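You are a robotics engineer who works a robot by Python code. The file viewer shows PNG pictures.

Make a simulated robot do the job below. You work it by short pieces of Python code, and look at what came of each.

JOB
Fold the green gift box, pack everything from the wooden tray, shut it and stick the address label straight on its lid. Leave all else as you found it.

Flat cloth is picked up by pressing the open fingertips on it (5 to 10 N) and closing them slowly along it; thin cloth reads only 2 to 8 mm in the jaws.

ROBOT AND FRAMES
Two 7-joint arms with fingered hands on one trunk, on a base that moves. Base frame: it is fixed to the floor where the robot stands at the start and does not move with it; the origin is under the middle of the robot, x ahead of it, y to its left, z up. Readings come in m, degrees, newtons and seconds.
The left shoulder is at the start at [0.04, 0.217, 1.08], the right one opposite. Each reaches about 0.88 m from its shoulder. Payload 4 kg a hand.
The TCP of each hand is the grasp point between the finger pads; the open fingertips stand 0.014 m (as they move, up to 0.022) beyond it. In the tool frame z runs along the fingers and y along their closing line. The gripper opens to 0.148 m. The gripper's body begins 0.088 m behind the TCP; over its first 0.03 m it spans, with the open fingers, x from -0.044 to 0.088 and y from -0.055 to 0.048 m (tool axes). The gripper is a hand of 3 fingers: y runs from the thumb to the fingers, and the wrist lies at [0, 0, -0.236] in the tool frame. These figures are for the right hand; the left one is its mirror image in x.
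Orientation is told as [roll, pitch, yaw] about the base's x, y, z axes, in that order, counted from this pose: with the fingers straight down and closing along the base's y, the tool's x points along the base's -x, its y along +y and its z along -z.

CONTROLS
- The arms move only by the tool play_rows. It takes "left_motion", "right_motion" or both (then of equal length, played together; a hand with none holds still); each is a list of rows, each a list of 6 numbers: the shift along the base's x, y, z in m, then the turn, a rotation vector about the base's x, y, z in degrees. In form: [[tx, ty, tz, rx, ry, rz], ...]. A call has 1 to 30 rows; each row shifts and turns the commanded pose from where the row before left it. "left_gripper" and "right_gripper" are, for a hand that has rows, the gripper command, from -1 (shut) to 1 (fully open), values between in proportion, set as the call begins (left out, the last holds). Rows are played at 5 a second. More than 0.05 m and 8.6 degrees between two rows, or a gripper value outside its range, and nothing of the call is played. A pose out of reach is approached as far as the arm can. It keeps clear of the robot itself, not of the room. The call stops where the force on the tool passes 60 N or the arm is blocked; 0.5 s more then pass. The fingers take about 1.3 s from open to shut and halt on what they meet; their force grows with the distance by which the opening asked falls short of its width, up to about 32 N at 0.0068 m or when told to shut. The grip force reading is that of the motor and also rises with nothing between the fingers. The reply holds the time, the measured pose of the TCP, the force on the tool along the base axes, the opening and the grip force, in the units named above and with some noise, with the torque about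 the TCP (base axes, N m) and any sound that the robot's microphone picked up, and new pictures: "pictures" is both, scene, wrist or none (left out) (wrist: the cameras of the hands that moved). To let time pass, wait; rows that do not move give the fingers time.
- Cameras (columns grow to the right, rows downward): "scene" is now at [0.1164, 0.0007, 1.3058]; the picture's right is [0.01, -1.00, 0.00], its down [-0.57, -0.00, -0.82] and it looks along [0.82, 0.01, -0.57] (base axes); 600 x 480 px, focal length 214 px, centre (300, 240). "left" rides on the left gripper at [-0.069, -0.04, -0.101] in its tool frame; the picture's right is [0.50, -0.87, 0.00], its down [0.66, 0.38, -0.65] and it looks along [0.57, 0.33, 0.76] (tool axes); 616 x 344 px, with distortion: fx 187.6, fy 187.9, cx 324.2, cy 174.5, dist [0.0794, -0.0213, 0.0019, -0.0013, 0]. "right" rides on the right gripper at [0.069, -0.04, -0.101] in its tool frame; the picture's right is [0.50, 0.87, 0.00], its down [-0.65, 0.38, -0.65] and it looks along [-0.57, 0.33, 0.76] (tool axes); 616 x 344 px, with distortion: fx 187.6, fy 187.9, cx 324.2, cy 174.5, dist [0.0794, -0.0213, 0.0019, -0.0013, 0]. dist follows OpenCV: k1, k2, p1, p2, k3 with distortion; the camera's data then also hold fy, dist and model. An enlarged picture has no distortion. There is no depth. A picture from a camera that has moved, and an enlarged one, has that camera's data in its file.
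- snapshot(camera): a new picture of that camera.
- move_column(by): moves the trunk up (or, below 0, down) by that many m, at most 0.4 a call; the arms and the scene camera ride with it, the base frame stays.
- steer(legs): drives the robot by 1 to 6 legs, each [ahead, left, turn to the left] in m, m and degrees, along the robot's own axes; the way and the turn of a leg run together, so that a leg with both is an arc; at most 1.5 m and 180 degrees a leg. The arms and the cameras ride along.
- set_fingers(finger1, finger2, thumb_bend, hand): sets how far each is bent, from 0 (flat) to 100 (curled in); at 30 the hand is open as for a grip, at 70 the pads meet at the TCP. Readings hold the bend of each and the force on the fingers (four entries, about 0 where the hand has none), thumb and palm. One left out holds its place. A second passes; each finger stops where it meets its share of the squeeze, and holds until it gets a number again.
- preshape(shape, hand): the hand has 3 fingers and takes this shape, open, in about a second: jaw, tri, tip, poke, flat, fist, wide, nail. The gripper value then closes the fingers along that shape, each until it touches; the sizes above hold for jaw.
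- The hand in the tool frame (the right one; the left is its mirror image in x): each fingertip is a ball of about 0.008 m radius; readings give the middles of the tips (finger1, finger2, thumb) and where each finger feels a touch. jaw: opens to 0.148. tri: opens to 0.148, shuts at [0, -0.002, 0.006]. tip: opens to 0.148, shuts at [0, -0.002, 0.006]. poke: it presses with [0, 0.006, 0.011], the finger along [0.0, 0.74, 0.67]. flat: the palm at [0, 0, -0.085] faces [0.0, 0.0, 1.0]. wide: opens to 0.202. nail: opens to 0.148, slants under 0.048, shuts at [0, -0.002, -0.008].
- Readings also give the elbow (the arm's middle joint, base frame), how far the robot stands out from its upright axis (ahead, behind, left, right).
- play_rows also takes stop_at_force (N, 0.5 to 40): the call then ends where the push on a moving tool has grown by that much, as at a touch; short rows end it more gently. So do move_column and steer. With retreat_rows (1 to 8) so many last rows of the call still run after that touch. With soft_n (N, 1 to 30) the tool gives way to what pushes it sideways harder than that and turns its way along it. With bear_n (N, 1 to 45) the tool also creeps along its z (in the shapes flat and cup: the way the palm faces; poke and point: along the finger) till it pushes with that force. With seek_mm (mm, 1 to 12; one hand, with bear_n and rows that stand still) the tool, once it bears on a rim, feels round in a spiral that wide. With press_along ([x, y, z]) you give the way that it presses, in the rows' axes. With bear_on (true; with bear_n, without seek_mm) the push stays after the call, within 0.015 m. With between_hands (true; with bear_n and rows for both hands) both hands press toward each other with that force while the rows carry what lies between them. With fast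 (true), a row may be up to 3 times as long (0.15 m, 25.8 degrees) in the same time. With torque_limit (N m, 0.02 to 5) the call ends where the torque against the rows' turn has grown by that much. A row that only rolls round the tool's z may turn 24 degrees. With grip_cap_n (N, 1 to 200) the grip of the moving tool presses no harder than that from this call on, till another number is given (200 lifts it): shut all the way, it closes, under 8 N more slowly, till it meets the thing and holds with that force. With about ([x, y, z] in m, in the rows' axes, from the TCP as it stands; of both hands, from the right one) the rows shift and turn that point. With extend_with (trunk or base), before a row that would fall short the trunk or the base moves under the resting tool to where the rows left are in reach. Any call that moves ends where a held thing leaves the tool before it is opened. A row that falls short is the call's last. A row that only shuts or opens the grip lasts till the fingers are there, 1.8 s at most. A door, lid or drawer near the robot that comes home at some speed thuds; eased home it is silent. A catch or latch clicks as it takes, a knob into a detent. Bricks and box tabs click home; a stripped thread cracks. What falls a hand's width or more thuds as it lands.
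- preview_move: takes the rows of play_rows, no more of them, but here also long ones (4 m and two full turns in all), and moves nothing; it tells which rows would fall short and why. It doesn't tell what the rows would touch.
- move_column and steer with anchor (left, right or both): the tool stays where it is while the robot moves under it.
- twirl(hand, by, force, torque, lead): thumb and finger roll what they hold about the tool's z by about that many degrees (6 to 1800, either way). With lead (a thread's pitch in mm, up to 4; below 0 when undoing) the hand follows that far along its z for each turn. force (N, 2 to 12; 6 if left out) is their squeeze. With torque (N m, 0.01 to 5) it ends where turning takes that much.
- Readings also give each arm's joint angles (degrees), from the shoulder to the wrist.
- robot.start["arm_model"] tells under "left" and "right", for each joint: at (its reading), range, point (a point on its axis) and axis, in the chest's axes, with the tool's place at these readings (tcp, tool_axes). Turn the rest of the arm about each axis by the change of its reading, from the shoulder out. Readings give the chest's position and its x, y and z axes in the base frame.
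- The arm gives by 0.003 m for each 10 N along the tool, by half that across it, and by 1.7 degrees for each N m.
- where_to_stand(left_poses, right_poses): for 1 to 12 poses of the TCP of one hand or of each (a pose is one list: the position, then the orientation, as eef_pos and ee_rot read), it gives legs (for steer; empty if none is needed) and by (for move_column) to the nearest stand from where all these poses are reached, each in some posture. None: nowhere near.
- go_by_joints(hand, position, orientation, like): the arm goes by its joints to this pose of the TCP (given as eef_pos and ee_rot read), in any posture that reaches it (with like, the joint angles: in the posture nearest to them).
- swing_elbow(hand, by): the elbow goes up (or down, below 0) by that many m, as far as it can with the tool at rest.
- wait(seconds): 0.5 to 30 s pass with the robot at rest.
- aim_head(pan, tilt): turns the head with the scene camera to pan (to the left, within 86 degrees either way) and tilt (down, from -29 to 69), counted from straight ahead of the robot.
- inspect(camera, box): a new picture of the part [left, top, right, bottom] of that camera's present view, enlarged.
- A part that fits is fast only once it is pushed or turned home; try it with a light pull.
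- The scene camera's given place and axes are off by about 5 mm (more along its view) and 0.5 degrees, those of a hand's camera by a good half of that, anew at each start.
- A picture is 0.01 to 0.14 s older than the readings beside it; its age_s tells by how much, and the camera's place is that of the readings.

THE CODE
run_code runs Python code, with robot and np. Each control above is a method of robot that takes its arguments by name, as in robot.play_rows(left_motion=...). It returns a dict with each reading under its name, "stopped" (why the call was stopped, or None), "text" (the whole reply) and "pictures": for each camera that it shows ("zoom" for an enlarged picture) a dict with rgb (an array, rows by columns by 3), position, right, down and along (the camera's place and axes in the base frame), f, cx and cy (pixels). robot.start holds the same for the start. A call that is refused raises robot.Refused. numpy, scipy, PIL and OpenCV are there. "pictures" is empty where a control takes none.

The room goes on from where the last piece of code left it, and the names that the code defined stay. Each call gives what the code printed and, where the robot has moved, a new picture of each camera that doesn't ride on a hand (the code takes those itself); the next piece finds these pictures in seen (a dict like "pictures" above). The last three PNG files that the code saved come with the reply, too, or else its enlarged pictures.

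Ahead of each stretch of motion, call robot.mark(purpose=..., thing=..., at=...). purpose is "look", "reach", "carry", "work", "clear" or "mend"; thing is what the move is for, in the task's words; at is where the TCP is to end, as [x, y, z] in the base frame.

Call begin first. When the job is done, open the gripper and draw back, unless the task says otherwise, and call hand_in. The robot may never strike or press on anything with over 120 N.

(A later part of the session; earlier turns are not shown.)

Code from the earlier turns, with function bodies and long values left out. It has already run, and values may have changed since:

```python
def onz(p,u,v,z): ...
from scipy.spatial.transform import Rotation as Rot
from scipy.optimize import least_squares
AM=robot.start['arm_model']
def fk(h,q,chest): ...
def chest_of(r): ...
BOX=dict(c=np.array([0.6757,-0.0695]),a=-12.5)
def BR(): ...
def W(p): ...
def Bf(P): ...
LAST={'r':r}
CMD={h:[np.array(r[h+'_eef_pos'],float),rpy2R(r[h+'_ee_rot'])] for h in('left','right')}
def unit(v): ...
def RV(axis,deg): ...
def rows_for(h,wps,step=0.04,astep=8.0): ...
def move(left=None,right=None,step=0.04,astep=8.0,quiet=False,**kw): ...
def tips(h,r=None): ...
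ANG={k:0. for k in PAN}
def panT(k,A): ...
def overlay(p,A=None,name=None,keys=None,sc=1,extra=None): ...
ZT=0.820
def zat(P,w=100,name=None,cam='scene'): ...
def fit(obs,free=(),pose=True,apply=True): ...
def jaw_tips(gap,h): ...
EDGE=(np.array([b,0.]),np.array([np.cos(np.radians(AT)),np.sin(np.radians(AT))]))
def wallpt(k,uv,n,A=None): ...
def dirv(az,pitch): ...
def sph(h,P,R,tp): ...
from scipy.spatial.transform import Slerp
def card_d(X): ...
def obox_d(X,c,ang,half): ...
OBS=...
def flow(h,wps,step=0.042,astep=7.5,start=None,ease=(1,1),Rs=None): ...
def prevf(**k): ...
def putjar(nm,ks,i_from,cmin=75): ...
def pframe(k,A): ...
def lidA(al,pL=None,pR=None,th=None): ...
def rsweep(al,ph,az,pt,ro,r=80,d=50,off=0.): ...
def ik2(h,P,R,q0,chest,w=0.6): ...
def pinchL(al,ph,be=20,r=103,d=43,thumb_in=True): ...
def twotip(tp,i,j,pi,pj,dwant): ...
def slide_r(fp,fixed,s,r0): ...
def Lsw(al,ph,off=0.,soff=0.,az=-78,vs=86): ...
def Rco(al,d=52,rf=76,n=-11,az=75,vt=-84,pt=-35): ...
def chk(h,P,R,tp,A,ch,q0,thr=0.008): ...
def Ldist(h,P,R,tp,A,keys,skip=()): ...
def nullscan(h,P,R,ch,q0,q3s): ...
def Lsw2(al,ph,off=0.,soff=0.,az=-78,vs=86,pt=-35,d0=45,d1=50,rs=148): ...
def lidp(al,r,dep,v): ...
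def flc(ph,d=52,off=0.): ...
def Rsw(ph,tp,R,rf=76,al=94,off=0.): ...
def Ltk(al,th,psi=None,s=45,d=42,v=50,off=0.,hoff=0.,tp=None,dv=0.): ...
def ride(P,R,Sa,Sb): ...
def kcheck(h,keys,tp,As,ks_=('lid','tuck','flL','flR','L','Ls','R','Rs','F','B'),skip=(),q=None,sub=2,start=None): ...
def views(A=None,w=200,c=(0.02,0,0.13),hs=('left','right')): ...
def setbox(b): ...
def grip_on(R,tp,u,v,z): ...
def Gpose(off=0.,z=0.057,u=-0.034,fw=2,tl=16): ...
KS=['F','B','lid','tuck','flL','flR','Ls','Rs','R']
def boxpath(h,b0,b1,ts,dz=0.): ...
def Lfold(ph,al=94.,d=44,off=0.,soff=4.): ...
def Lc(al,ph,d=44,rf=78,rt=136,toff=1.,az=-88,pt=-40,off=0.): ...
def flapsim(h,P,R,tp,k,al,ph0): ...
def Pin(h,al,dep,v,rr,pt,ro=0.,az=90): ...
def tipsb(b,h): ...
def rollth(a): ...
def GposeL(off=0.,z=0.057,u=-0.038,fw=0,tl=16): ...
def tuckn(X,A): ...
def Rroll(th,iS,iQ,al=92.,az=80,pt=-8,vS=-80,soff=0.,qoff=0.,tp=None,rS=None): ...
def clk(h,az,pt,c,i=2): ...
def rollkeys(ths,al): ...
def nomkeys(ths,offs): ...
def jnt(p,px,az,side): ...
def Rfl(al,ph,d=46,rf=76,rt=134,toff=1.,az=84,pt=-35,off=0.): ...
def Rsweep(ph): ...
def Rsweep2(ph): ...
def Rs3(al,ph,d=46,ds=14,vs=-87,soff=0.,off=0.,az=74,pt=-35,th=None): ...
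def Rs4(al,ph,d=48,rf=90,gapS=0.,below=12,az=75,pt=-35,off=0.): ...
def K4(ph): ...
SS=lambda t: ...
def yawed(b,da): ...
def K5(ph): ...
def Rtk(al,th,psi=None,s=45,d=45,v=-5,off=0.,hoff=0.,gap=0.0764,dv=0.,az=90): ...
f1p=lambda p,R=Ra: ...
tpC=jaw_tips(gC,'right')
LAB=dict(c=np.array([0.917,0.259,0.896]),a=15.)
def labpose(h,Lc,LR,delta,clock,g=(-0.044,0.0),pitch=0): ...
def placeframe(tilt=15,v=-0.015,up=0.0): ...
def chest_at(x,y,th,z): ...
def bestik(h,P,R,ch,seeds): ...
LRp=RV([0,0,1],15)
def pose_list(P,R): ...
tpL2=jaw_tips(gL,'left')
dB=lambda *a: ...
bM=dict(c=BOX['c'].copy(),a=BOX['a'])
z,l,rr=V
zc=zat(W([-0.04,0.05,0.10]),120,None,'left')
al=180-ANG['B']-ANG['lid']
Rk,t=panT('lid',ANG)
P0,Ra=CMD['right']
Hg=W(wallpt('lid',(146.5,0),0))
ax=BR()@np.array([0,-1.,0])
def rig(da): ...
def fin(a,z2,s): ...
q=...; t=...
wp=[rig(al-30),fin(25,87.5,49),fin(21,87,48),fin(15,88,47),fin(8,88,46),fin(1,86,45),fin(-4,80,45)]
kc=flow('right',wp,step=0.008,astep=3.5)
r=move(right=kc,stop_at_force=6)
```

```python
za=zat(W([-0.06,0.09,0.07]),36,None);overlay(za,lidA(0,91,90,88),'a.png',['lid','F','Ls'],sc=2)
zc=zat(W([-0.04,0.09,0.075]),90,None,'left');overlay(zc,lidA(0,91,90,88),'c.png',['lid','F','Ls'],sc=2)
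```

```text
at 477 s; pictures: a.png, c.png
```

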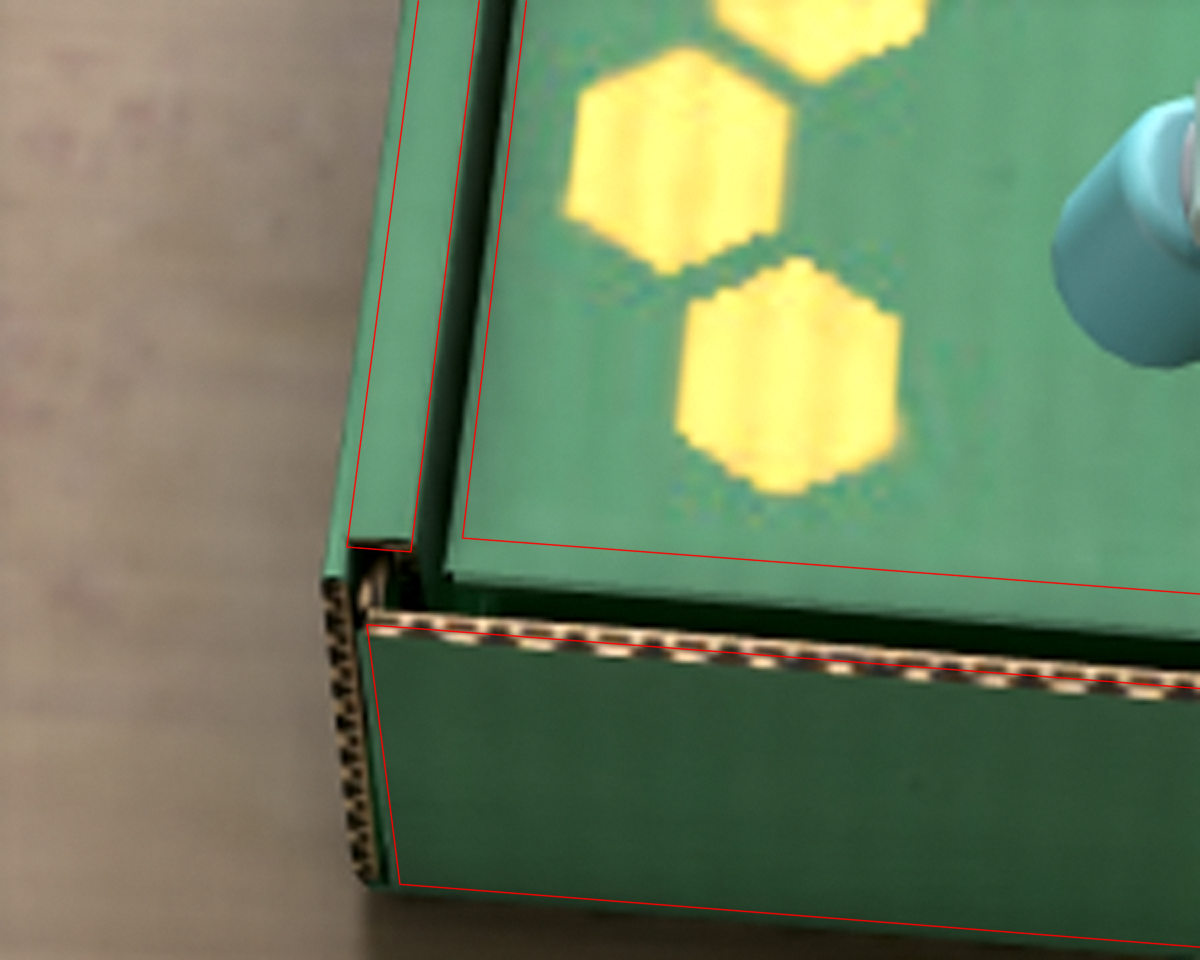

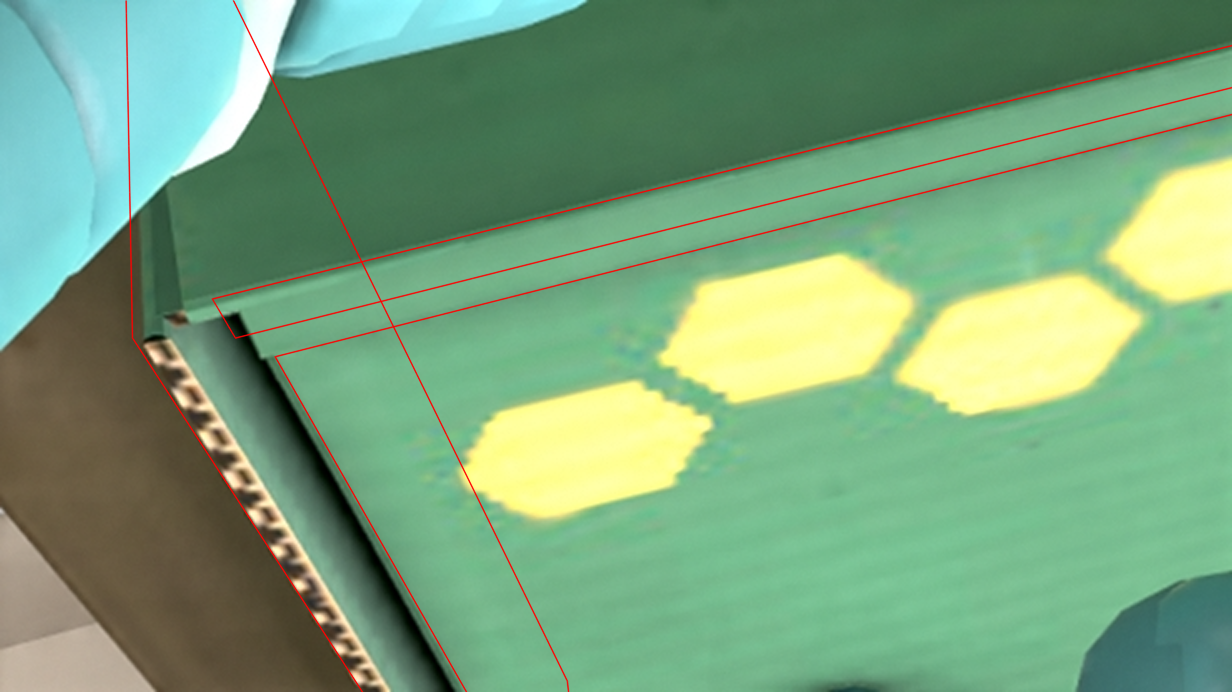

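```python
ANG.update(lidA(-1.5,91,90,88))
P0,Ra=CMD['right']
f2h=np.array([0.040,-0.075,0.140]);Ph,Rh=twotip(tpC,1,0,f2h,f2h+np.array([0.065,0,0.010]),dirv(90,-47))
kh=flow('right',[(P0+[0,0,0.018],Ra),(P0+dB(0.035,-0.022,0.046),Slerp([0,1],Rot.from_matrix([Ra,Rh]))(0.4).as_matrix()),(Ph,Rh)],step=0.026,astep=5)
q=kcheck('right',kh,tpC,{});prevf(right=kh)
```

```text
0 [-61, 2, 113] 10.0 f1tip lid card  [67, 41, -100, 100, -85, 38, -57] 0
1 [-57, 0, 128] 25.9 f1tip lid card  [69, 42, -101, 102, -86, 38, -55] 0
2 [-37, -13, 142] 41.1 f1tip lid card  [71, 43, -100, 101, -85, 40, -59] 0
3 [-17, -25, 150] 48.9 f2tip lid card  [72, 44, -98, 99, -83, 42, -63] 0
4 [3, -35, 155] 52.5 f2tip lid card  [72, 44, -97, 95, -82, 44, -68] 0
5 [24, -45, 159] 55.1 f2tip lid card  [72, 43, -96, 92, -80, 46, -74] 0
6 [47, -56, 161] 56.2 f2tip lid card  [72, 42, -94, 87, -78, 48, -79] 0
7 [62, -62, 162] 55.9 f2tip lid card  [72, 42, -93, 83, -77, 50, -83] 0
8 [70, -65, 162] 55.6 f2tip lid card  [72, 41, -93, 82, -76, 50, -85] 0
every row is in reach
at 477 s; pictures: scene
```

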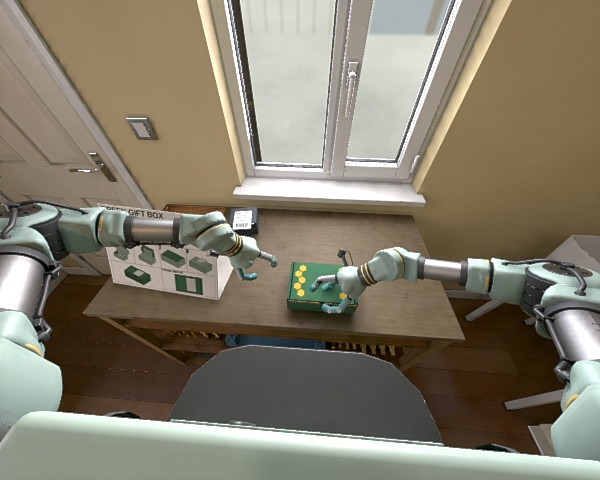

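```python
robot.mark(purpose='clear',thing='shut lid',at=[float(x) for x in Ph])
r=move(right=[(P0+[0,0,0.004],Ra,1),(P0+[0,0,0.012],Ra,1),(P0+dB(0.001,-0.001,0.020),Ra,1)])
V=views(None,w=140,c=(-0.01,0,0.07))
```

```text
t 478.4 stopped: None
  > right joints allow a turn about the tool's z of: [310.0, -110.0]
right box mm [-60.2   2.5 119.2] W [ 0.5997 -0.1161  0.9392] err [-0.5  1.4 -1.7] rot [-45.2, -4.2, -176.1] F(box) [-0.6  0.7  0.4] gap 0.0612 gf 0.0 ff [0.0, 0.1, 0.1, 0.1, 0.0, 0.0]
   q [68.3, 41.6, -100.5, 101.9, -85.7, 38.6, -55.9] elbow [0.5092, -0.5177, 1.2139]
at 478 s; pictures: scene, z.png, l.png, r.png
```

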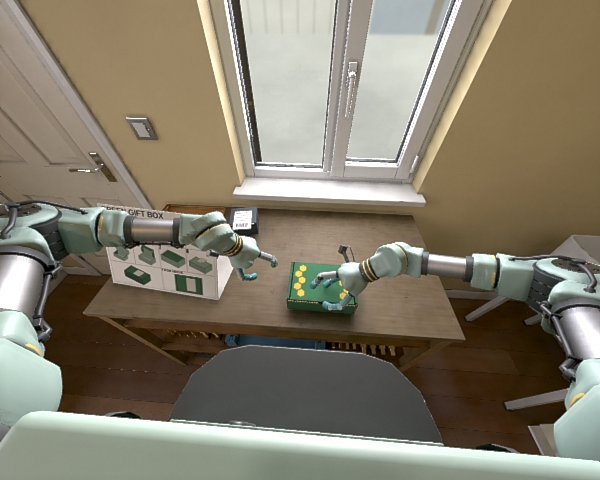

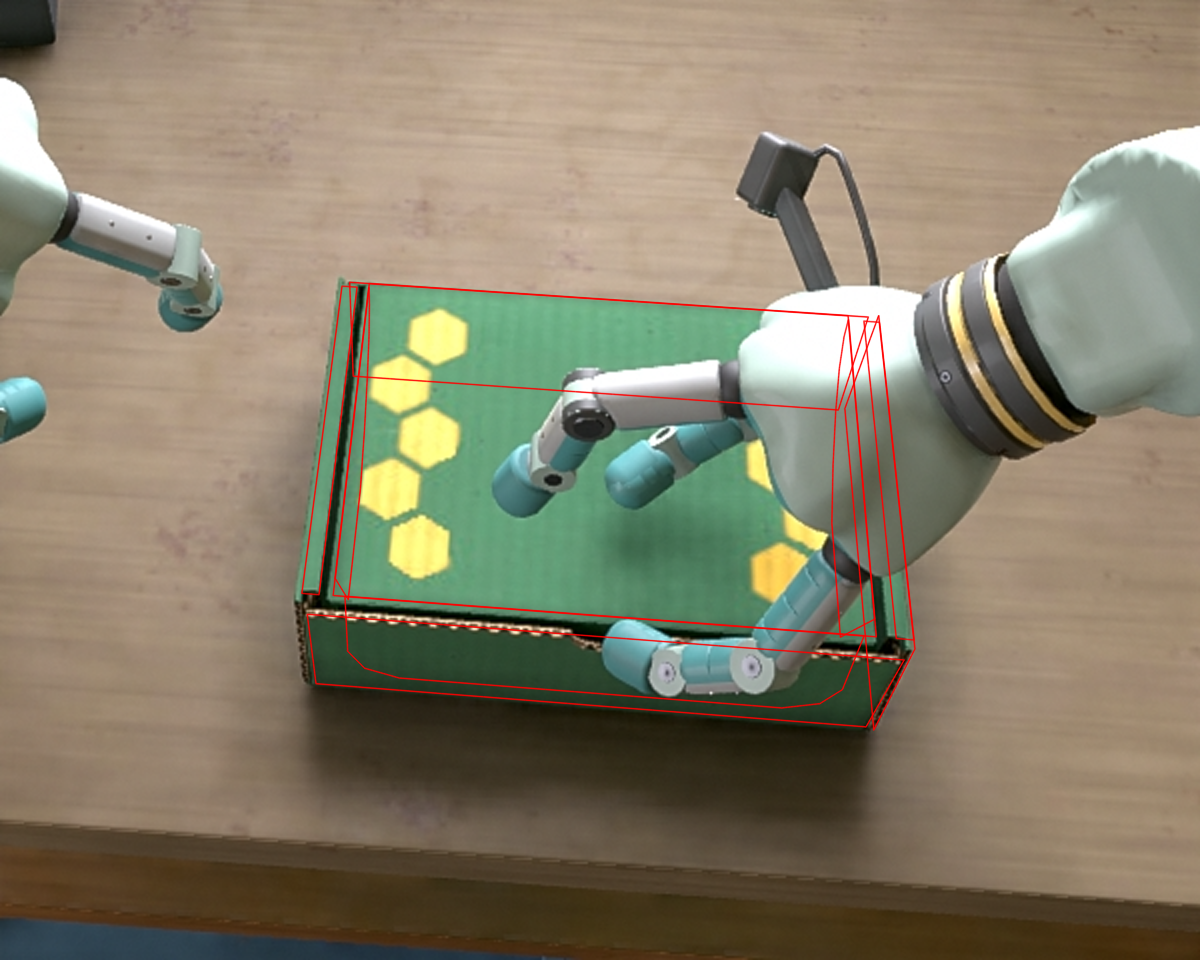

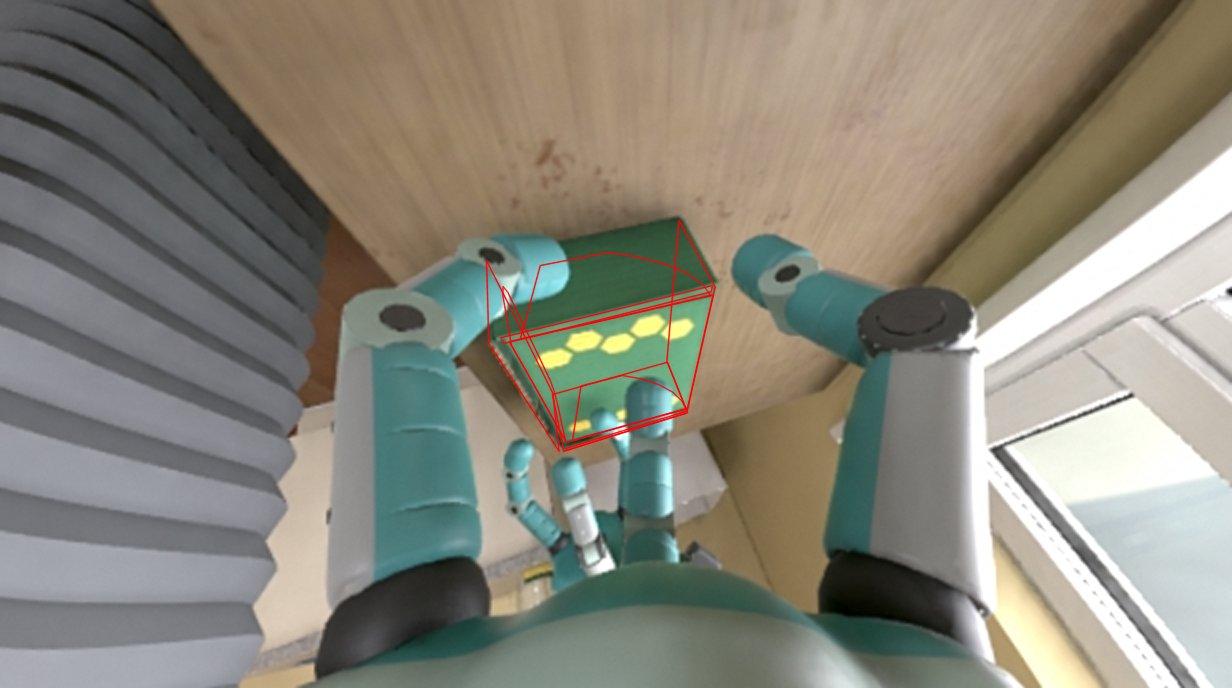

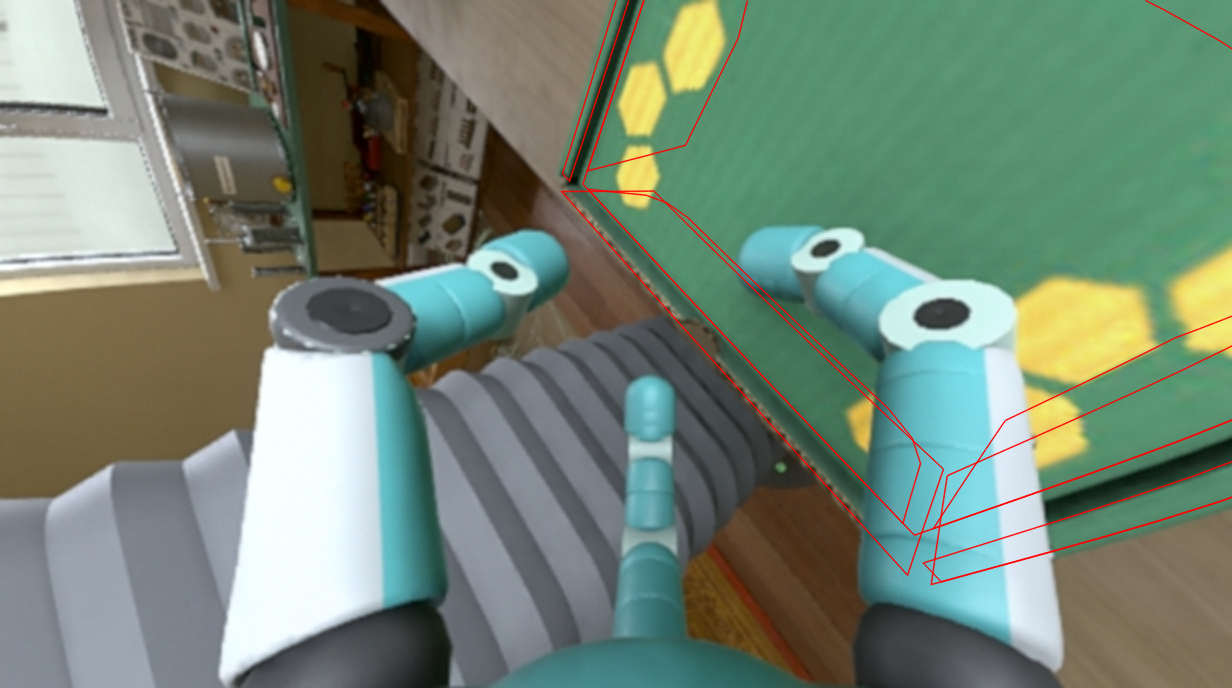

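```python
zd0=zat(np.array([0.915,0.26,0.89]),50,None)
LC=np.array([[0.8725,0.2087,0.896],[0.9805,0.237,0.896],[0.962,0.3106,0.896],[0.853,0.281,0.896]])
_=overlay(zd0,None,'d.png',['base'],sc=2,extra=LC)
def armset(h,q,ch,tp):
    P,R,pts=fk(h,q,ch);n,C,rad=sph(h,P,R,tp);seg=lambda a,b,k:np.array([a+(b-a)*t for t in np.linspace(0,1,k)])
    n=n+['fore']*10+['upper']*8+['wrist'];C=np.r_[C,seg(pts[5],pts[3],10),seg(pts[3],pts[1],8),[P-R[:,2]*0.26]];rad=np.r_[rad,[0.058]*10,[0.07]*8,0.06]
    return P,R,n,C,rad
def envq(h,q,ch,tp,thr=0.04,ex=()):
    P,R,n,C,rad=armset(h,q,ch,tp);out={}
    ds={k:f(C)-rad for k,f in OBS.items() if k not in ex}
    ds['box']=obox_d(C,[*BOX['c'],0.858],BOX['a'],[0.082,0.116,0.039])-rad
    e=(C[:,:2]-EDGE[0])@EDGE[1];ds['table']=np.hypot(np.minimum(e,0),np.maximum(C[:,2]-ZT,0))-rad
    for k,d in ds.items():
        if d.min()<thr: out[n[d.argmin()]+'-'+k]=int(round(d.min()*1000))
    return P,R,out
chN=chest_of(LAST['r']);chL=(chN[0]+[0,0,-0.10],chN[1]);ql=np.array(LAST['r']['left_joint angles']);tpP=jaw_tips(0.03,'left')
DL=10
Pg,Rg=labpose('left',LAB['c'],LRp,DL,0,g=(-0.044,0.0))
qg,e,_=ik2('left',Pg,Rg,[43,24,-60,69,-28,-69,-60],chL);print('grasp',Pg,qg.round(),e,envq('left',qg,chL,tpP)[2])
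for name,Pp,ch_,q_s in (('high',Pg-0.07*Rg[:,2]+[0,-0.035,0.10],chN,ql),('low',Pg-0.07*Rg[:,2]+[0,-0.02,0.0],chL,ik2('left',*CMD['left'],ql,chL)[0])):
    qp,e,_=ik2('left',Pp,Rg,qg,ch_);print(name,Pp.round(3),qp.round(),round(e),'from',q_s.round())
    for t in np.linspace(0,1,11):
        P,R,o=envq('left',q_s+(qp-q_s)*t,ch_,tpL2);print('  ',P.round(3),R[:,2].round(2),o)
```

```text
grasp [0.8691 0.2451 0.894 ] [ 42.  24. -62.  65. -32. -66. -55.] 0.00101639629251317 {'fore-card': 16, 'f2tip-disp': 9, 'f2tip-label': 4, 'wrist-table': 14}
high [0.806 0.18  0.994] [ 33.  23. -59.  82. -30. -80. -61.] 0 from [  82.   46. -106.  114. -134.   59.   88.]
   [0.641 0.087 0.978] [ 0.32 -0.27 -0.91] {}
   [0.647 0.02  0.987] [ 0.3  -0.51 -0.81] {}
   [ 0.658 -0.037  1.011] [ 0.31 -0.7  -0.65] {}
   [ 0.678 -0.077  1.044] [ 0.36 -0.83 -0.44] {}
   [ 0.707 -0.096  1.081] [ 0.46 -0.86 -0.21] {}
   [ 0.742 -0.091  1.111] [ 0.59 -0.81 -0.  ] {}
   [ 0.78  -0.062  1.128] [ 0.74 -0.66  0.15] {}
   [ 0.813 -0.013  1.125] [ 0.87 -0.43  0.23] {}
   [0.832 0.05  1.099] [ 0.96 -0.15  0.22] {}
   [0.831 0.117 1.054] [0.98 0.15 0.14] {}
   [0.806 0.18  0.994] [0.91 0.42 0.  ] {'cam-card': 25}
low [0.806 0.195 0.894] [ 33.  25. -59.  83. -30. -79. -60.] 0 from [  94.   48. -103.  118. -122.   68.   82.]
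   [0.645 0.088 0.975] [ 0.32 -0.27 -0.91] {}
   [0.654 0.023 0.978] [ 0.3  -0.51 -0.81] {}
   [ 0.668 -0.032  0.995] [ 0.3  -0.71 -0.64] {}
   [ 0.688 -0.071  1.02 ] [ 0.35 -0.83 -0.43] {}
   [ 0.718 -0.088  1.048] [ 0.44 -0.88 -0.2 ] {}
   [ 0.754 -0.082  1.069] [ 0.57 -0.82  0.01] {}
   [ 0.792 -0.051  1.075] [ 0.73 -0.67  0.17] {}
   [ 0.824 -0.001  1.06 ] [ 0.87 -0.44  0.24] {}
   [0.842 0.062 1.022] [ 0.96 -0.16  0.23] {}
   [0.837 0.131 0.964] [0.98 0.14 0.14] {}
   [0.806 0.195 0.894] [0.91 0.42 0.  ] {'cam-card': 23, 'wrist-box': 30, 'wrist-table': 14}
at 478 s; pictures: d.png
```

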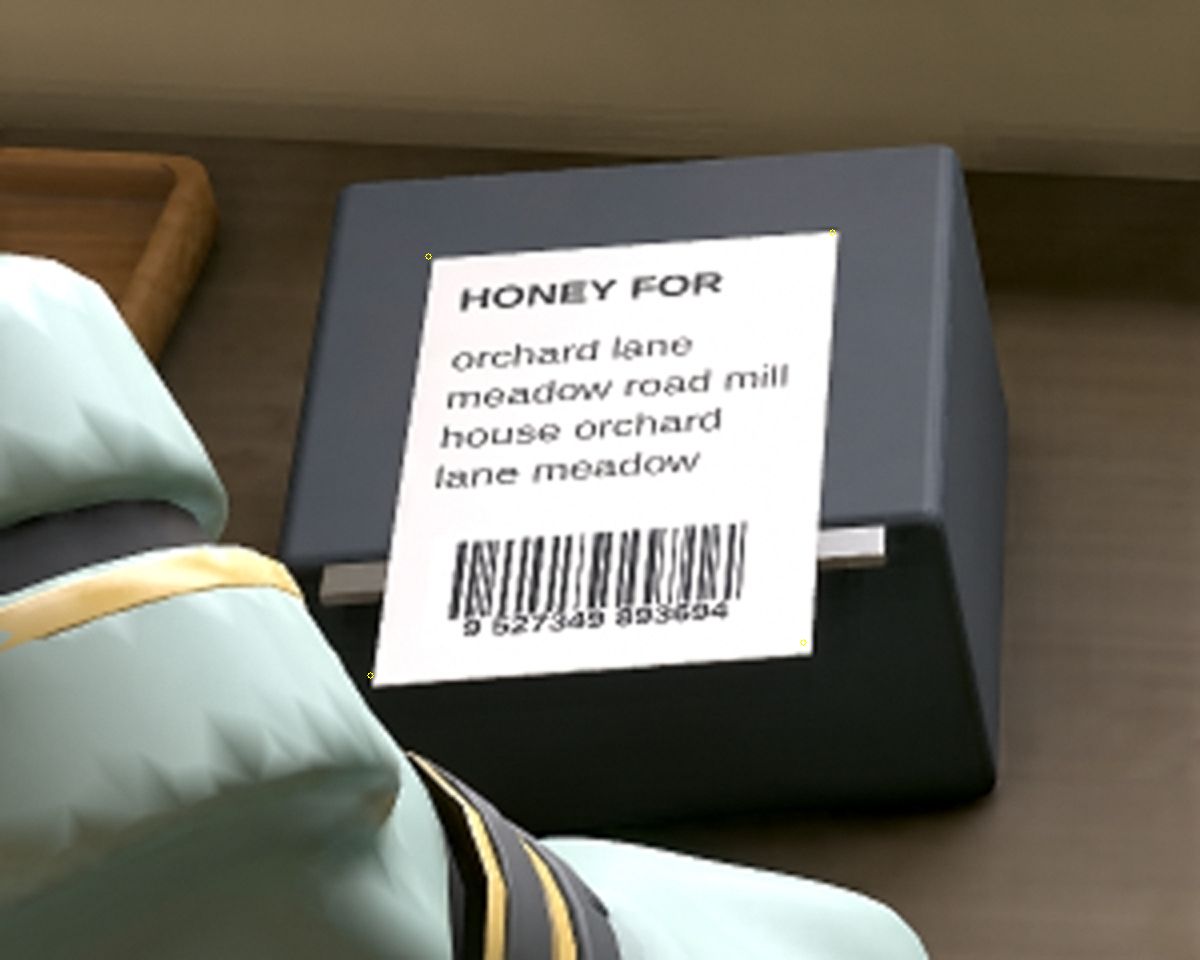

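```python
DL=14;PT=6
Pg,Rg=labpose('left',LAB['c'],LRp,DL,0,g=(-0.046,0.0),pitch=PT)
Pp=Pg-0.065*Rg[:,2]+[0,-0.02,0.10]
Pl,Rl=CMD['left'];print('turn',np.degrees(Rot.from_matrix(Rg@Rl.T).magnitude()))
kd=flow('left',[(Pp,Rg)])
rr_=robot.preview_move(left_motion=rows_for('left',kd,0.3,60)[0]);print(rr_['text'][:900]);print([k for k in rr_])
q=ql.copy()
for k in kd:
    q,e,pts=ik2('left',k[0],k[1],q,chN);print(q.round().astype(int).tolist(),round(e),pts[3].round(2),envq('left',q,chN,tpL2)[2])
```

```text
turn 79.00083122952314
left hand would fall short: row 5, 6, 7, 8, 9, 10, 11, 12, 13 (row 5: joint 5 at its end (1 is at the shoulder); short by 0.014 m and 6.0 degrees; another posture of the arm reaches the last pose; with extend_with the robot looks for a place from which the rows are in reach)
left fingertips at the last pose, as now bent (base frame): [[0.797, 0.225, 0.982], [0.831, 0.164, 0.982], [0.82, 0.197, 1.042]]
['stopped', 'text', 'left hand would fall short', 'left fingertips at the last pose, as now bent (base frame)', 'pictures']
[83, 46, -107, 114, -137, 60, 90] 0 [0.44 0.38 1.28] {}
[86, 44, -112, 115, -145, 61, 96] 0 [0.45 0.37 1.3 ] {}
[92, 40, -122, 115, -154, 62, 107] 0 [0.46 0.35 1.32] {}
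[95, 36, -128, 115, -163, 66, 114] 0 [0.48 0.33 1.33] {}
[103, 26, -143, 113, -164, 62, 128] 5 [0.5  0.28 1.38] {}
[105, 20, -147, 110, -164, 66, 132] 11 [0.52 0.25 1.39] {}
[103, 17, -147, 106, -164, 71, 129] 17 [0.53 0.23 1.38] {}
[102, 14, -147, 102, -164, 77, 126] 23 [0.53 0.21 1.38] {}
[100, 11, -147, 97, -164, 82, 122] 29 [0.54 0.2  1.36] {}
[98, 9, -147, 91, -164, 86, 119] 35 [0.54 0.18 1.35] {}
[95, 7, -147, 84, -164, 89, 115] 41 [0.55 0.17 1.33] {}
[93, 5, -147, 79, -164, 90, 113] 46 [0.55 0.16 1.32] {}
[92, 5, -147, 76, -164, 90, 112] 48 [0.55 0.16 1.32] {}
at 478 s; pictures: scene
```

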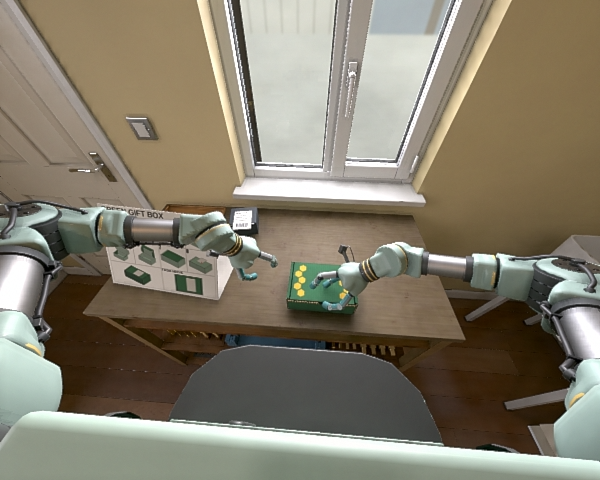

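```python
def ikel(h,P,R,q0,ch,ey):
    lo,hi=np.array(AM[h]['range']).T
    def f(q):
        p,Rq,pts=fk(h,q,ch);return np.r_[(p-P)*300,Rot.from_matrix(Rq@R.T).as_rotvec()*60,(pts[3][1]-ey)*50]
    s=least_squares(f,np.clip(q0,lo+1e-3,hi-1e-3),bounds=(lo,hi));p,Rq,pts=fk(h,s.x,ch);return s.x,np.linalg.norm(p-P)*1000+np.degrees(Rot.from_matrix(Rq@R.T).magnitude()),pts
def jpath(qa,qb,ch,n=21):
    X=np.array([fk('left',qa+(qb-qa)*t,ch)[0] for t in np.linspace(0,1,n)]);d=unit(X[-1]-X[0]);D=X-X[0]
    return round(np.linalg.norm(np.diff(X,axis=0),axis=1).sum(),3),round(np.linalg.norm(D-np.outer(D@d,d),axis=1).max(),3),X[:,1].min().round(3),X[:,2].min().round(3),X[:,2].max().round(3)
for ey in (0.34,0.28,0.22,0.16,0.10,0.05):
    for seed in ([33,23,-59,82,-30,-80,-61],[20,5,-20,82,-150,40,100],[20,5,-20,82,100,40,150]):
        q,e,pts=ikel('left',Pp,Rg,np.array(seed,float),chN,ey)
        if e<2: print(ey,q.round().astype(int).tolist(),pts[3].round(2),jpath(ql,q,chN),envq('left',q,chN,tpL2)[2])
```

```text
0.34 [56, 29, -93, 86, 7, -103, -38] [0.45 0.29 1.14] (np.float64(0.597), np.float64(0.218), np.float64(-0.074), np.float64(0.978), np.float64(1.105)) {'cam-card': 20}
0.34 [56, 29, -93, 86, 123, 103, 78] [0.45 0.29 1.14] (np.float64(1.061), np.float64(0.321), np.float64(-0.073), np.float64(0.96), np.float64(1.28)) {'cam-card': 20}
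0.28 [50, 28, -84, 85, 1, -99, -45] [0.43 0.28 1.11] (np.float64(0.617), np.float64(0.23), np.float64(-0.079), np.float64(0.978), np.float64(1.119)) {'cam-card': 21}
0.28 [50, 28, -84, 85, 120, 99, 74] [0.43 0.28 1.12] (np.float64(1.062), np.float64(0.327), np.float64(-0.079), np.float64(0.961), np.float64(1.286)) {'cam-card': 21}
0.22 [28, 18, -43, 85, -28, -75, -78] [0.36 0.22 1.03] (np.float64(0.751), np.float64(0.294), np.float64(-0.119), np.float64(0.978), np.float64(1.185)) {'cam-card': 21}
0.22 [28, 18, -43, 85, 110, 75, 60] [0.36 0.22 1.03] (np.float64(1.099), np.float64(0.362), np.float64(-0.12), np.float64(0.971), np.float64(1.321)) {'cam-card': 21}
0.16 [21, 7, -24, 85, -41, -59, -95] [0.34 0.16 1.  ] (np.float64(0.854), np.float64(0.339), np.float64(-0.148), np.float64(0.978), np.float64(1.229)) {'cam-card': 21}
0.16 [21, 7, -24, 85, 107, 59, 54] [0.34 0.16 1.  ] (np.float64(1.152), np.float64(0.396), np.float64(-0.15), np.float64(0.975), np.float64(1.349)) {'cam-card': 21}
0.1 [18, -3, -9, 85, -50, -45, -109] [0.33 0.1  0.99] (np.float64(0.958), np.float64(0.383), np.float64(-0.174), np.float64(0.978), np.float64(1.276)) {'cam-card': 21}
0.1 [18, -3, -9, 85, 107, 45, 48] [0.33 0.1  0.99] (np.float64(1.219), np.float64(0.433), np.float64(-0.174), np.float64(0.978), np.float64(1.382)) {'cam-card': 21}
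0.05 [18, -12, 4, 85, -55, -33, -122] [0.33 0.05 1.  ] (np.float64(1.054), np.float64(0.423), np.float64(-0.192), np.float64(0.978), np.float64(1.321)) {'cam-card': 21}
0.05 [18, -12, 4, 85, 108, 33, 41] [0.33 0.05 1.  ] (np.float64(1.288), np.float64(0.467), np.float64(-0.189), np.float64(0.978), np.float64(1.418)) {'cam-card': 21}
at 478 s; pictures: none, as the robot has not moved
```

```python
def optpath(qa,Pb,Rb,qb,ch,N=10,wq=1/45.,we=1/0.05):
    lo,hi=np.array(AM['left']['range']).T
    def f(x):
        Q=np.r_[[qa],x.reshape(-1,7)];F=[fk('left',q,ch) for q in Q];out=[]
        for i in range(len(Q)-1):
            out+=list((F[i+1][0]-F[i][0])/0.035)+list(Rot.from_matrix(F[i+1][1]@F[i][1].T).as_rotvec(degrees=True)/9)+list((Q[i+1]-Q[i])*wq)+list((F[i+1][2][3]-F[i][2][3])*we)
            pts=F[i+1][2];C=np.array([pts[5],0.5*(pts[5]+pts[3]),F[i+1][0]-F[i+1][1][:,2]*0.236,F[i+1][0]+F[i+1][1]@[-0.075,-0.043,-0.109]]);d=card_d(C)-[0.06,0.06,0.06,0.015]
            out+=list(np.maximum(0,0.03-d)*100)
        out+=list((F[-1][0]-Pb)*1000)+list(Rot.from_matrix(F[-1][1]@Rb.T).as_rotvec(degrees=True)*5)
        return np.array(out)
    x0=np.array([qa+(qb-qa)*t for t in np.linspace(0,1,N+1)[1:]]).ravel()
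    s=least_squares(f,x0,bounds=(np.tile(lo,N)+3,np.tile(hi,N)-3),max_nfev=40);return s.x.reshape(-1,7)
qb=ikel('left',Pp,Rg,np.array([33,23,-59,82,-30,-80,-61.]),chN,0.27)[0]
Qs=optpath(ql,Pp,Rg,qb,chN)
for q in Qs:
    P,R,o=envq('left',q,chN,tpL2);d=R[:,2];print(q.round().astype(int).tolist(),P.round(3),'az',round(np.degrees(np.arctan2(d[1],d[0]))),'pt',round(np.degrees(np.arcsin(d[2]))),fk('left',q,chN)[2][3].round(2),o)
wpL=[fk('left',q,chN)[:2] for q in Qs[:-1]]+[(Pp,Rg)]
kd=flow('left',wpL);print(len(kd),robot.preview_move(left_motion=rows_for('left',kd,0.3,60)[0])['text'].split('\n')[0])
```

```text
[85, 43, -113, 103, -120, 41, 79] [0.686 0.085 0.962] az -47 pt -59 [0.45 0.37 1.29] {'cam-card': 26}
[86, 39, -121, 91, -98, 22, 63] [0.727 0.084 0.946] az -50 pt -53 [0.46 0.35 1.29] {'cam-card': 23}
[88, 37, -132, 86, -67, 3, 40] [0.751 0.1   0.938] az -46 pt -46 [0.47 0.34 1.3 ] {'cam-card': 19}
[89, 34, -139, 88, -34, -15, 15] [0.768 0.108 0.934] az -36 pt -41 [0.48 0.33 1.3 ] {'cam-card': 20}
[87, 33, -137, 92, -9, -33, -4] [0.781 0.112 0.936] az -22 pt -37 [0.48 0.32 1.29] {'cam-card': 20}
[83, 31, -132, 94, 7, -52, -15] [0.794 0.116 0.944] az -9 pt -33 [0.49 0.31 1.27] {'cam-card': 25}
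[79, 29, -125, 95, 17, -71, -20] [0.801 0.123 0.957] az 4 pt -28 [0.49 0.3  1.25] {'cam-card': 25}
[75, 28, -121, 94, 22, -87, -21] [0.804 0.141 0.972] az 14 pt -22 [0.49 0.29 1.23] {'cam-card': 25}
[72, 26, -118, 91, 24, -100, -20] [0.807 0.164 0.987] az 22 pt -14 [0.49 0.28 1.21] {'cam-card': 26}
[69, 25, -116, 85, 24, -110, -19] [0.811 0.193 1.001] az 29 pt -6 [0.49 0.27 1.19] {'cam-card': 21}
16 every row is in reach
at 478 s; pictures: scene
```

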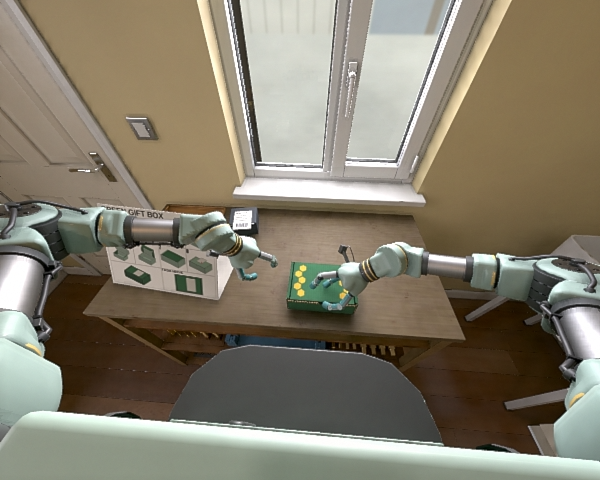

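```python
pts_=[(813,654),(838,233),(433,259),(372,687)]
LC=np.array([onz(zd0,(u+.5)/2-.5,(v+.5)/2-.5,0.896) for u,v in pts_]);print(LC.round(4),np.linalg.norm(LC-np.roll(LC,1,0),axis=1).round(4))
ax_=unit((LC[1]+LC[2]-LC[0]-LC[3]));LAB=dict(c=LC.mean(0),a=float(np.degrees(np.arctan2(ax_[1],ax_[0]))));print(LAB);LRp=RV([0,0,1],LAB['a'])
DL=13;PT=8;gP=0.04;tpP=jaw_tips(gP,'left')
Pg,Rg=labpose('left',LAB['c'],LRp,DL,0,g=(-0.046,0.0),pitch=PT)
Pp=Pg-0.045*unit(Rg[:,2]*[1,1,0])+[0,-0.004,0.0]
def optpath(qa,Pb,Rb,qb,ch,N=10,wq=1/45.,we=1/0.05,cl=0.042):
    lo,hi=np.array(AM['left']['range']).T
    def f(x):
        Q=np.r_[[qa],x.reshape(-1,7)];F=[fk('left',q,ch) for q in Q];out=[]
        for i in range(len(Q)-1):
            out+=list((F[i+1][0]-F[i][0])/0.035)+list(Rot.from_matrix(F[i+1][1]@F[i][1].T).as_rotvec(degrees=True)/9)+list((Q[i+1]-Q[i])*wq)+list((F[i+1][2][3]-F[i][2][3])*we)
            pts=F[i+1][2];C=np.array([pts[5],0.5*(pts[5]+pts[3]),F[i+1][0]-F[i+1][1][:,2]*0.236,F[i+1][0]+F[i+1][1]@[-0.075,-0.043,-0.109]]);d=card_d(C)-[0.05,0.05,0.05,0.019]
            out+=list(np.maximum(0,cl-d)*200)+[max(0,0.895-F[i+1][0][2])*300,max(0,0.085-F[i+1][0][1])*100]
        out+=list((F[-1][0]-Pb)*1000)+list(Rot.from_matrix(F[-1][1]@Rb.T).as_rotvec(degrees=True)*5)
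        return np.array(out)
    x0=np.array([qa+(qb-qa)*t for t in np.linspace(0,1,N+1)[1:]]).ravel()
    s=least_squares(f,x0,bounds=(np.tile(lo,N)+3,np.tile(hi,N)-3),max_nfev=50);return s.x.reshape(-1,7)
qb=ik2('left',Pp,Rg,np.array([56,20,-93,60,7,-90,-38.]),chN)[0]
Qs=optpath(ql,Pp,Rg,qb,chN)
for q in Qs:
    P,R,o=envq('left',q,chN,tpP,thr=0.05);d=R[:,2];print(q.round().astype(int).tolist(),P.round(3),'az',round(np.degrees(np.arctan2(d[1],d[0]))),'pt',round(np.degrees(np.arcsin(d[2]))),fk('left',q,chN)[2][3].round(2),o)
qg,e,pts=ik2('left',Pg,Rg,Qs[-1],chN);print('grasp',qg.round(),e,pts[3].round(2),envq('left',qg,chN,tpP)[2])
wpL=[fk('left',q,chN)[:2] for q in Qs[:-1]]+[(Pp,Rg)]
kd=flow('left',wpL);print(len(kd),robot.preview_move(left_motion=rows_for('left',kd+[(Pg+0.005*Rg[:,2],Rg,2)],0.3,60)[0])['text'].split('\n')[0])
```

```text
[[0.87   0.206  0.896 ]
 [0.9804 0.2358 0.896 ]
 [0.9612 0.3094 0.896 ]
 [0.8502 0.2797 0.896 ]] [0.0762 0.1144 0.076  0.1149]
{'c': array([0.9154, 0.2577, 0.896 ]), 'a': 15.03848209758824}
[83, 43, -110, 107, -131, 49, 83] [0.677 0.082 0.963] az -40 pt -62 [0.45 0.37 1.28] {'cam-card': 41}
[82, 38, -118, 88, -103, 24, 58] [0.736 0.081 0.93 ] az -48 pt -53 [0.47 0.34 1.27] {'cam-card': 35}
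[85, 38, -129, 87, -80, 4, 43] [0.741 0.092 0.927] az -48 pt -45 [0.47 0.34 1.28] {'cam-card': 25}
[85, 37, -136, 87, -45, -15, 16] [0.754 0.11  0.916] az -37 pt -39 [0.47 0.34 1.28] {'cam-card': 21}
[81, 36, -134, 87, -25, -29, -1] [0.774 0.127 0.906] az -25 pt -35 [0.47 0.33 1.26] {'cam-card': 22}
[76, 34, -130, 85, -11, -42, -11] [0.793 0.144 0.899] az -13 pt -31 [0.47 0.32 1.23] {'cam-card': 23, 'f1tip-table': 47}
[71, 32, -125, 82, -3, -55, -17] [0.81  0.161 0.896] az -1 pt -27 [0.47 0.31 1.21] {'cam-card': 26, 'f1tip-table': 45}
[66, 28, -120, 76, 2, -67, -21] [0.825 0.18  0.895] az 9 pt -21 [0.47 0.29 1.18] {'cam-card': 32, 'thtip-label': 35, 'f11-table': 46}
[62, 24, -116, 67, 4, -76, -22] [0.835 0.199 0.895] az 19 pt -15 [0.47 0.26 1.15] {'cam-card': 39, 'thtip-label': 25, 'f11-table': 45}
[57, 19, -114, 59, 7, -88, -21] [0.826 0.218 0.895] az 28 pt -8 [0.47 0.23 1.13] {'cam-card': 29, 'f2tip-label': 27, 'wrist-box': 44, 'f11-table': 43}
grasp [  58.   15. -117.   43.    4.  -74.  -21.] 0.0034952728545613564 [0.48 0.21 1.13] {'f2tip-disp': 13, 'f2tip-label': 6}
17 left hand would fall short: row 10, 11, 12, 13, 14, 15, 16, 17 (row 10: joint 5 at its end (1 is at the shoulder); short by 0.014 m and 7.0 degrees; another posture of the arm reaches the last pose; with extend_with the robot looks for a place from which the rows are in reach)
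at 478 s; pictures: scene
```

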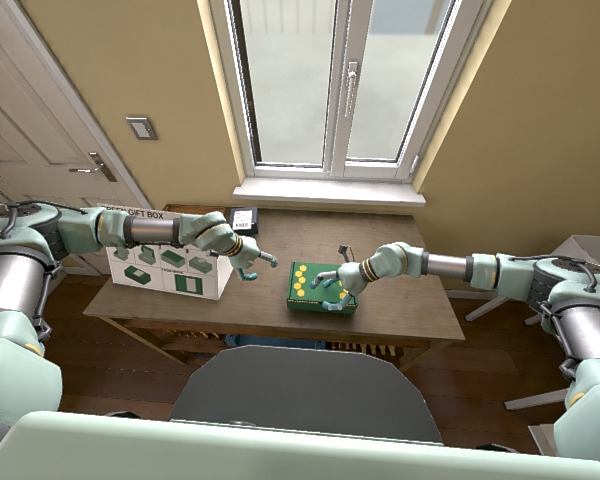

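```python
def viaR(az,pt,t=0.35):
    Rm=Slerp([0,1],Rot.from_matrix([Rl,Rg]))(t).as_matrix();d=dirv(az,pt);a=np.cross(Rm[:,2],d)
    return RV(unit(a),np.degrees(np.arcsin(np.linalg.norm(a))))@Rm
def mkpath(Pv,az,pt):
    Rv=viaR(az,pt);R2=Slerp([0,1],Rot.from_matrix([Rv,Rg]))(0.62).as_matrix()
    return flow('left',[(np.array(Pv),Rv),(np.array([0.822,0.150,0.918]),R2),(Pp,Rg)],step=0.035,astep=7)
def simpath(kd,tp,q=None,ch=None,ex=(),thr=0.05,pr=False):
    q=ql.copy() if q is None else q;ch=ch or chN;o={};em=0
    for k in kd:
        q,e,pts=ik2('left',k[0],k[1],q,ch);em=max(em,e);oo=envq('left',q,ch,tp,thr=thr,ex=ex)[2]
        if pr: print('   ',k[0].round(3),q.round().astype(int).tolist(),round(e),pts[3].round(2),oo)
        for kk,v in oo.items(): o[kk]=min(v,o.get(kk,99))
    return q,round(em),o
for Pv in ([0.755,0.05,0.965],):
  for az,pt in ((-45,-42),(-45,-35),(-50,-30),(-42,-27),(-55,-38)):
    kd=mkpath(Pv,az,pt);q,e,o=simpath(kd,tpP)
    print(Pv,az,pt,len(kd),q.round().astype(int).tolist(),e,o,robot.preview_move(left_motion=rows_for('left',kd+[(Pg+0.005*Rg[:,2],Rg,2)],0.3,60)[0])['text'].split('\n')[0][:90])
```

```text
[0.755, 0.05, 0.965] -45 -42 17 [52, -8, -147, 2, -164, 58, 113] 57 {'cam-card': 42, 'thtip-label': -4, 'thtip-disp': 37, 'f2tip-disp': 20, 'wrist-box': -3, 'f21-table': 27} left hand would fall short: row 8, 9, 10, 11, 12, 13, 14, 15, 16, 17 (row 8: joint 5 at it
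[0.755, 0.05, 0.965] -45 -35 18 [22, -4, -2, 59, -85, -30, -79] 20 {'cam-card': 28, 'fore-card': 32, 'f1tip-label': 44, 'thtip-label': 39, 'f2tip-label': 27, 'f11-table': 43, 'wrist-box': 44} left hand would fall short: row 9, 10, 11, 12, 13, 14, 15, 16, 17, 18 (row 9: joint 5 at i
[0.755, 0.05, 0.965] -50 -30 19 [22, -4, -2, 59, -85, -30, -79] 17 {'cam-card': 28, 'fore-card': 33, 'f1tip-label': 44, 'thtip-label': 39, 'f2tip-label': 27, 'f11-table': 43, 'wrist-box': 44} left hand would fall short: row 11, 12, 13, 14, 15, 16, 17, 18, 19 (row 11: joint 5 at its
[0.755, 0.05, 0.965] -42 -27 19 [22, -4, -2, 59, -85, -30, -79] 14 {'cam-card': 28, 'f1tip-label': 45, 'thtip-label': 41, 'f2tip-label': 27, 'f11-table': 43, 'wrist-box': 44} left hand would fall short: row 10, 11, 12, 13, 14, 15, 16, 17, 18, 19 (row 10: joint 5 at
[0.755, 0.05, 0.965] -55 -38 19 [22, -4, -2, 59, -85, -30, -79] 23 {'cam-card': 28, 'fore-card': 25, 'f1tip-label': 47, 'thtip-label': 37, 'f2tip-label': 27, 'f11-table': 43, 'wrist-box': 44} every row is in reach
at 478 s; pictures: scene
```

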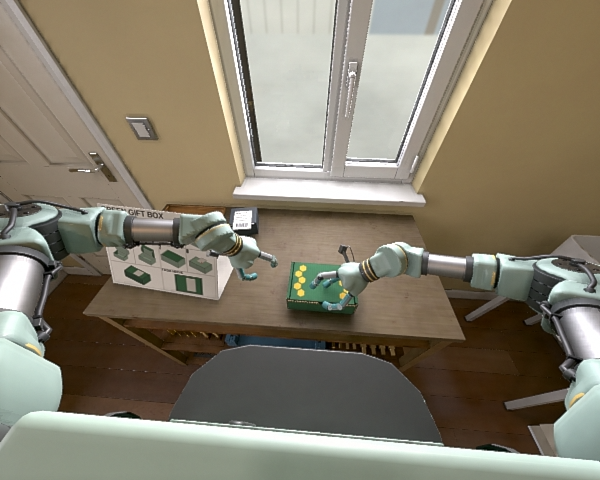

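```python
def jshow(qa,qb,n=11,tp=None):
    for t in np.linspace(0,1,n)[1:]:
        q=qa+(qb-qa)*t;P,R,o=envq('left',q,chN,tpL2 if tp is None else tp,thr=0.05);d=R[:,2];print('   ',P.round(3),'az',round(np.degrees(np.arctan2(d[1],d[0]))),'pt',round(np.degrees(np.arcsin(d[2]))),fk('left',q,chN)[2][3].round(2),o)
for seed in ([57,19,-114,59,7,-88,-21],[66,12,-135,59,20,-95,-5]):
    q,e,pts=ik2('left',Pp,Rg,np.array(seed,float),chN,w=0.1);print(q.round(),e,jpath(ql,q,chN));jshow(ql,q)
for Pm,az,pt in (([0.80,0.125,0.925],-5,-28),):
    Rm=viaR(az,pt,0.6)
    q,e,pts=ik2('left',np.array(Pm),Rm,np.array([74,32,-125,82,-5,-50,-15.]),chN,w=0.1);print(q.round(),e,jpath(ql,q,chN));jshow(ql,q)
```

```text
[  57.   19. -114.   59.    7.  -88.  -21.] 6.511490524893675e-05 (np.float64(0.522), np.float64(0.172), np.float64(-0.042), np.float64(0.895), np.float64(0.978))
    [0.642 0.039 0.966] az -61 pt -58 [0.44 0.37 1.27] {}
    [ 0.654 -0.002  0.964] az -68 pt -48 [0.45 0.35 1.25] {'f1tip-box': 31}
    [ 0.682 -0.031  0.968] az -66 pt -37 [0.46 0.34 1.24] {'f1tip-box': 29}
    [ 0.721 -0.042  0.972] az -59 pt -28 [0.46 0.33 1.22] {'f1tip-box': 29}
    [ 0.766 -0.032  0.972] az -48 pt -21 [0.47 0.31 1.21] {'f11-box': 22}
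    [ 0.809 -0.003  0.964] az -35 pt -16 [0.47 0.3  1.19] {'f11-box': 32}
    [0.841 0.044 0.949] az -20 pt -13 [0.47 0.28 1.17] {}
    [0.856 0.101 0.93 ] az -4 pt -11 [0.47 0.27 1.16] {}
    [0.85  0.162 0.911] az 12 pt -10 [0.47 0.25 1.14] {'f1tip-label': 27, 'f11-table': 42}
    [0.826 0.218 0.895] az 28 pt -8 [0.47 0.23 1.13] {'cam-card': 29, 'f2tip-label': 30, 'wrist-box': 44, 'f11-table': 39}
[  64.   15. -133.   59.   21.  -91.   -9.] 0.00035478402456371616 (np.float64(0.509), np.float64(0.161), np.float64(-0.039), np.float64(0.891), np.float64(0.978))
    [0.634 0.039 0.959] az -63 pt -59 [0.44 0.37 1.27] {}
    [ 0.64  -0.001  0.95 ] az -71 pt -50 [0.46 0.35 1.26] {'f1tip-box': 22}
    [ 0.664 -0.029  0.947] az -69 pt -41 [0.46 0.34 1.25] {'f1tip-box': 11}
    [ 0.702 -0.039  0.943] az -61 pt -33 [0.47 0.32 1.23] {'f1tip-box': 3}
    [ 0.747 -0.029  0.934] az -49 pt -27 [0.48 0.3  1.22] {'f1tip-box': -9}
    [0.791 0.002 0.921] az -35 pt -24 [0.48 0.29 1.21] {'f12-box': 15}
    [0.824 0.049 0.907] az -19 pt -21 [0.49 0.27 1.19] {'f21-box': 46, 'f11-table': 34}
    [0.842 0.107 0.895] az -3 pt -18 [0.49 0.25 1.18] {'f11-table': 24}
    [0.842 0.166 0.891] az 13 pt -14 [0.49 0.23 1.17] {'thtip-label': 35, 'f11-table': 25}
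    [0.826 0.218 0.895] az 28 pt -8 [0.49 0.21 1.15] {'cam-card': 29, 'f2tip-label': 30, 'wrist-box': 44, 'f11-table': 39}
[  75.   32. -125.   90.    2.  -57.  -18.] 0.001214496885314918 (np.float64(0.408), np.float64(0.134), np.float64(-0.041), np.float64(0.925), np.float64(0.993))
    [0.625 0.047 0.97 ] az -62 pt -61 [0.44 0.37 1.28] {}
    [0.619 0.011 0.972] az -73 pt -53 [0.44 0.37 1.27] {'f1tip-box': 49}
    [ 0.625 -0.017  0.979] az -75 pt -44 [0.45 0.36 1.27] {'f1tip-box': 44}
    [ 0.643 -0.035  0.987] az -72 pt -36 [0.45 0.35 1.26] {'f1tip-box': 48}
    [ 0.671 -0.041  0.993] az -65 pt -30 [0.46 0.35 1.26] {}
    [ 0.706 -0.032  0.991] az -56 pt -26 [0.46 0.34 1.25] {'f1tip-box': 48}
    [ 0.741 -0.01   0.983] az -45 pt -24 [0.47 0.33 1.24] {'f1tip-box': 38}
    [0.771 0.026 0.967] az -33 pt -24 [0.47 0.33 1.24] {'f13-box': 44}
    [0.792 0.072 0.947] az -20 pt -26 [0.47 0.32 1.23] {}
    [0.8   0.125 0.925] az -5 pt -28 [0.48 0.31 1.23] {'cam-card': 31}
at 478 s; pictures: none, as the robot has not moved
```

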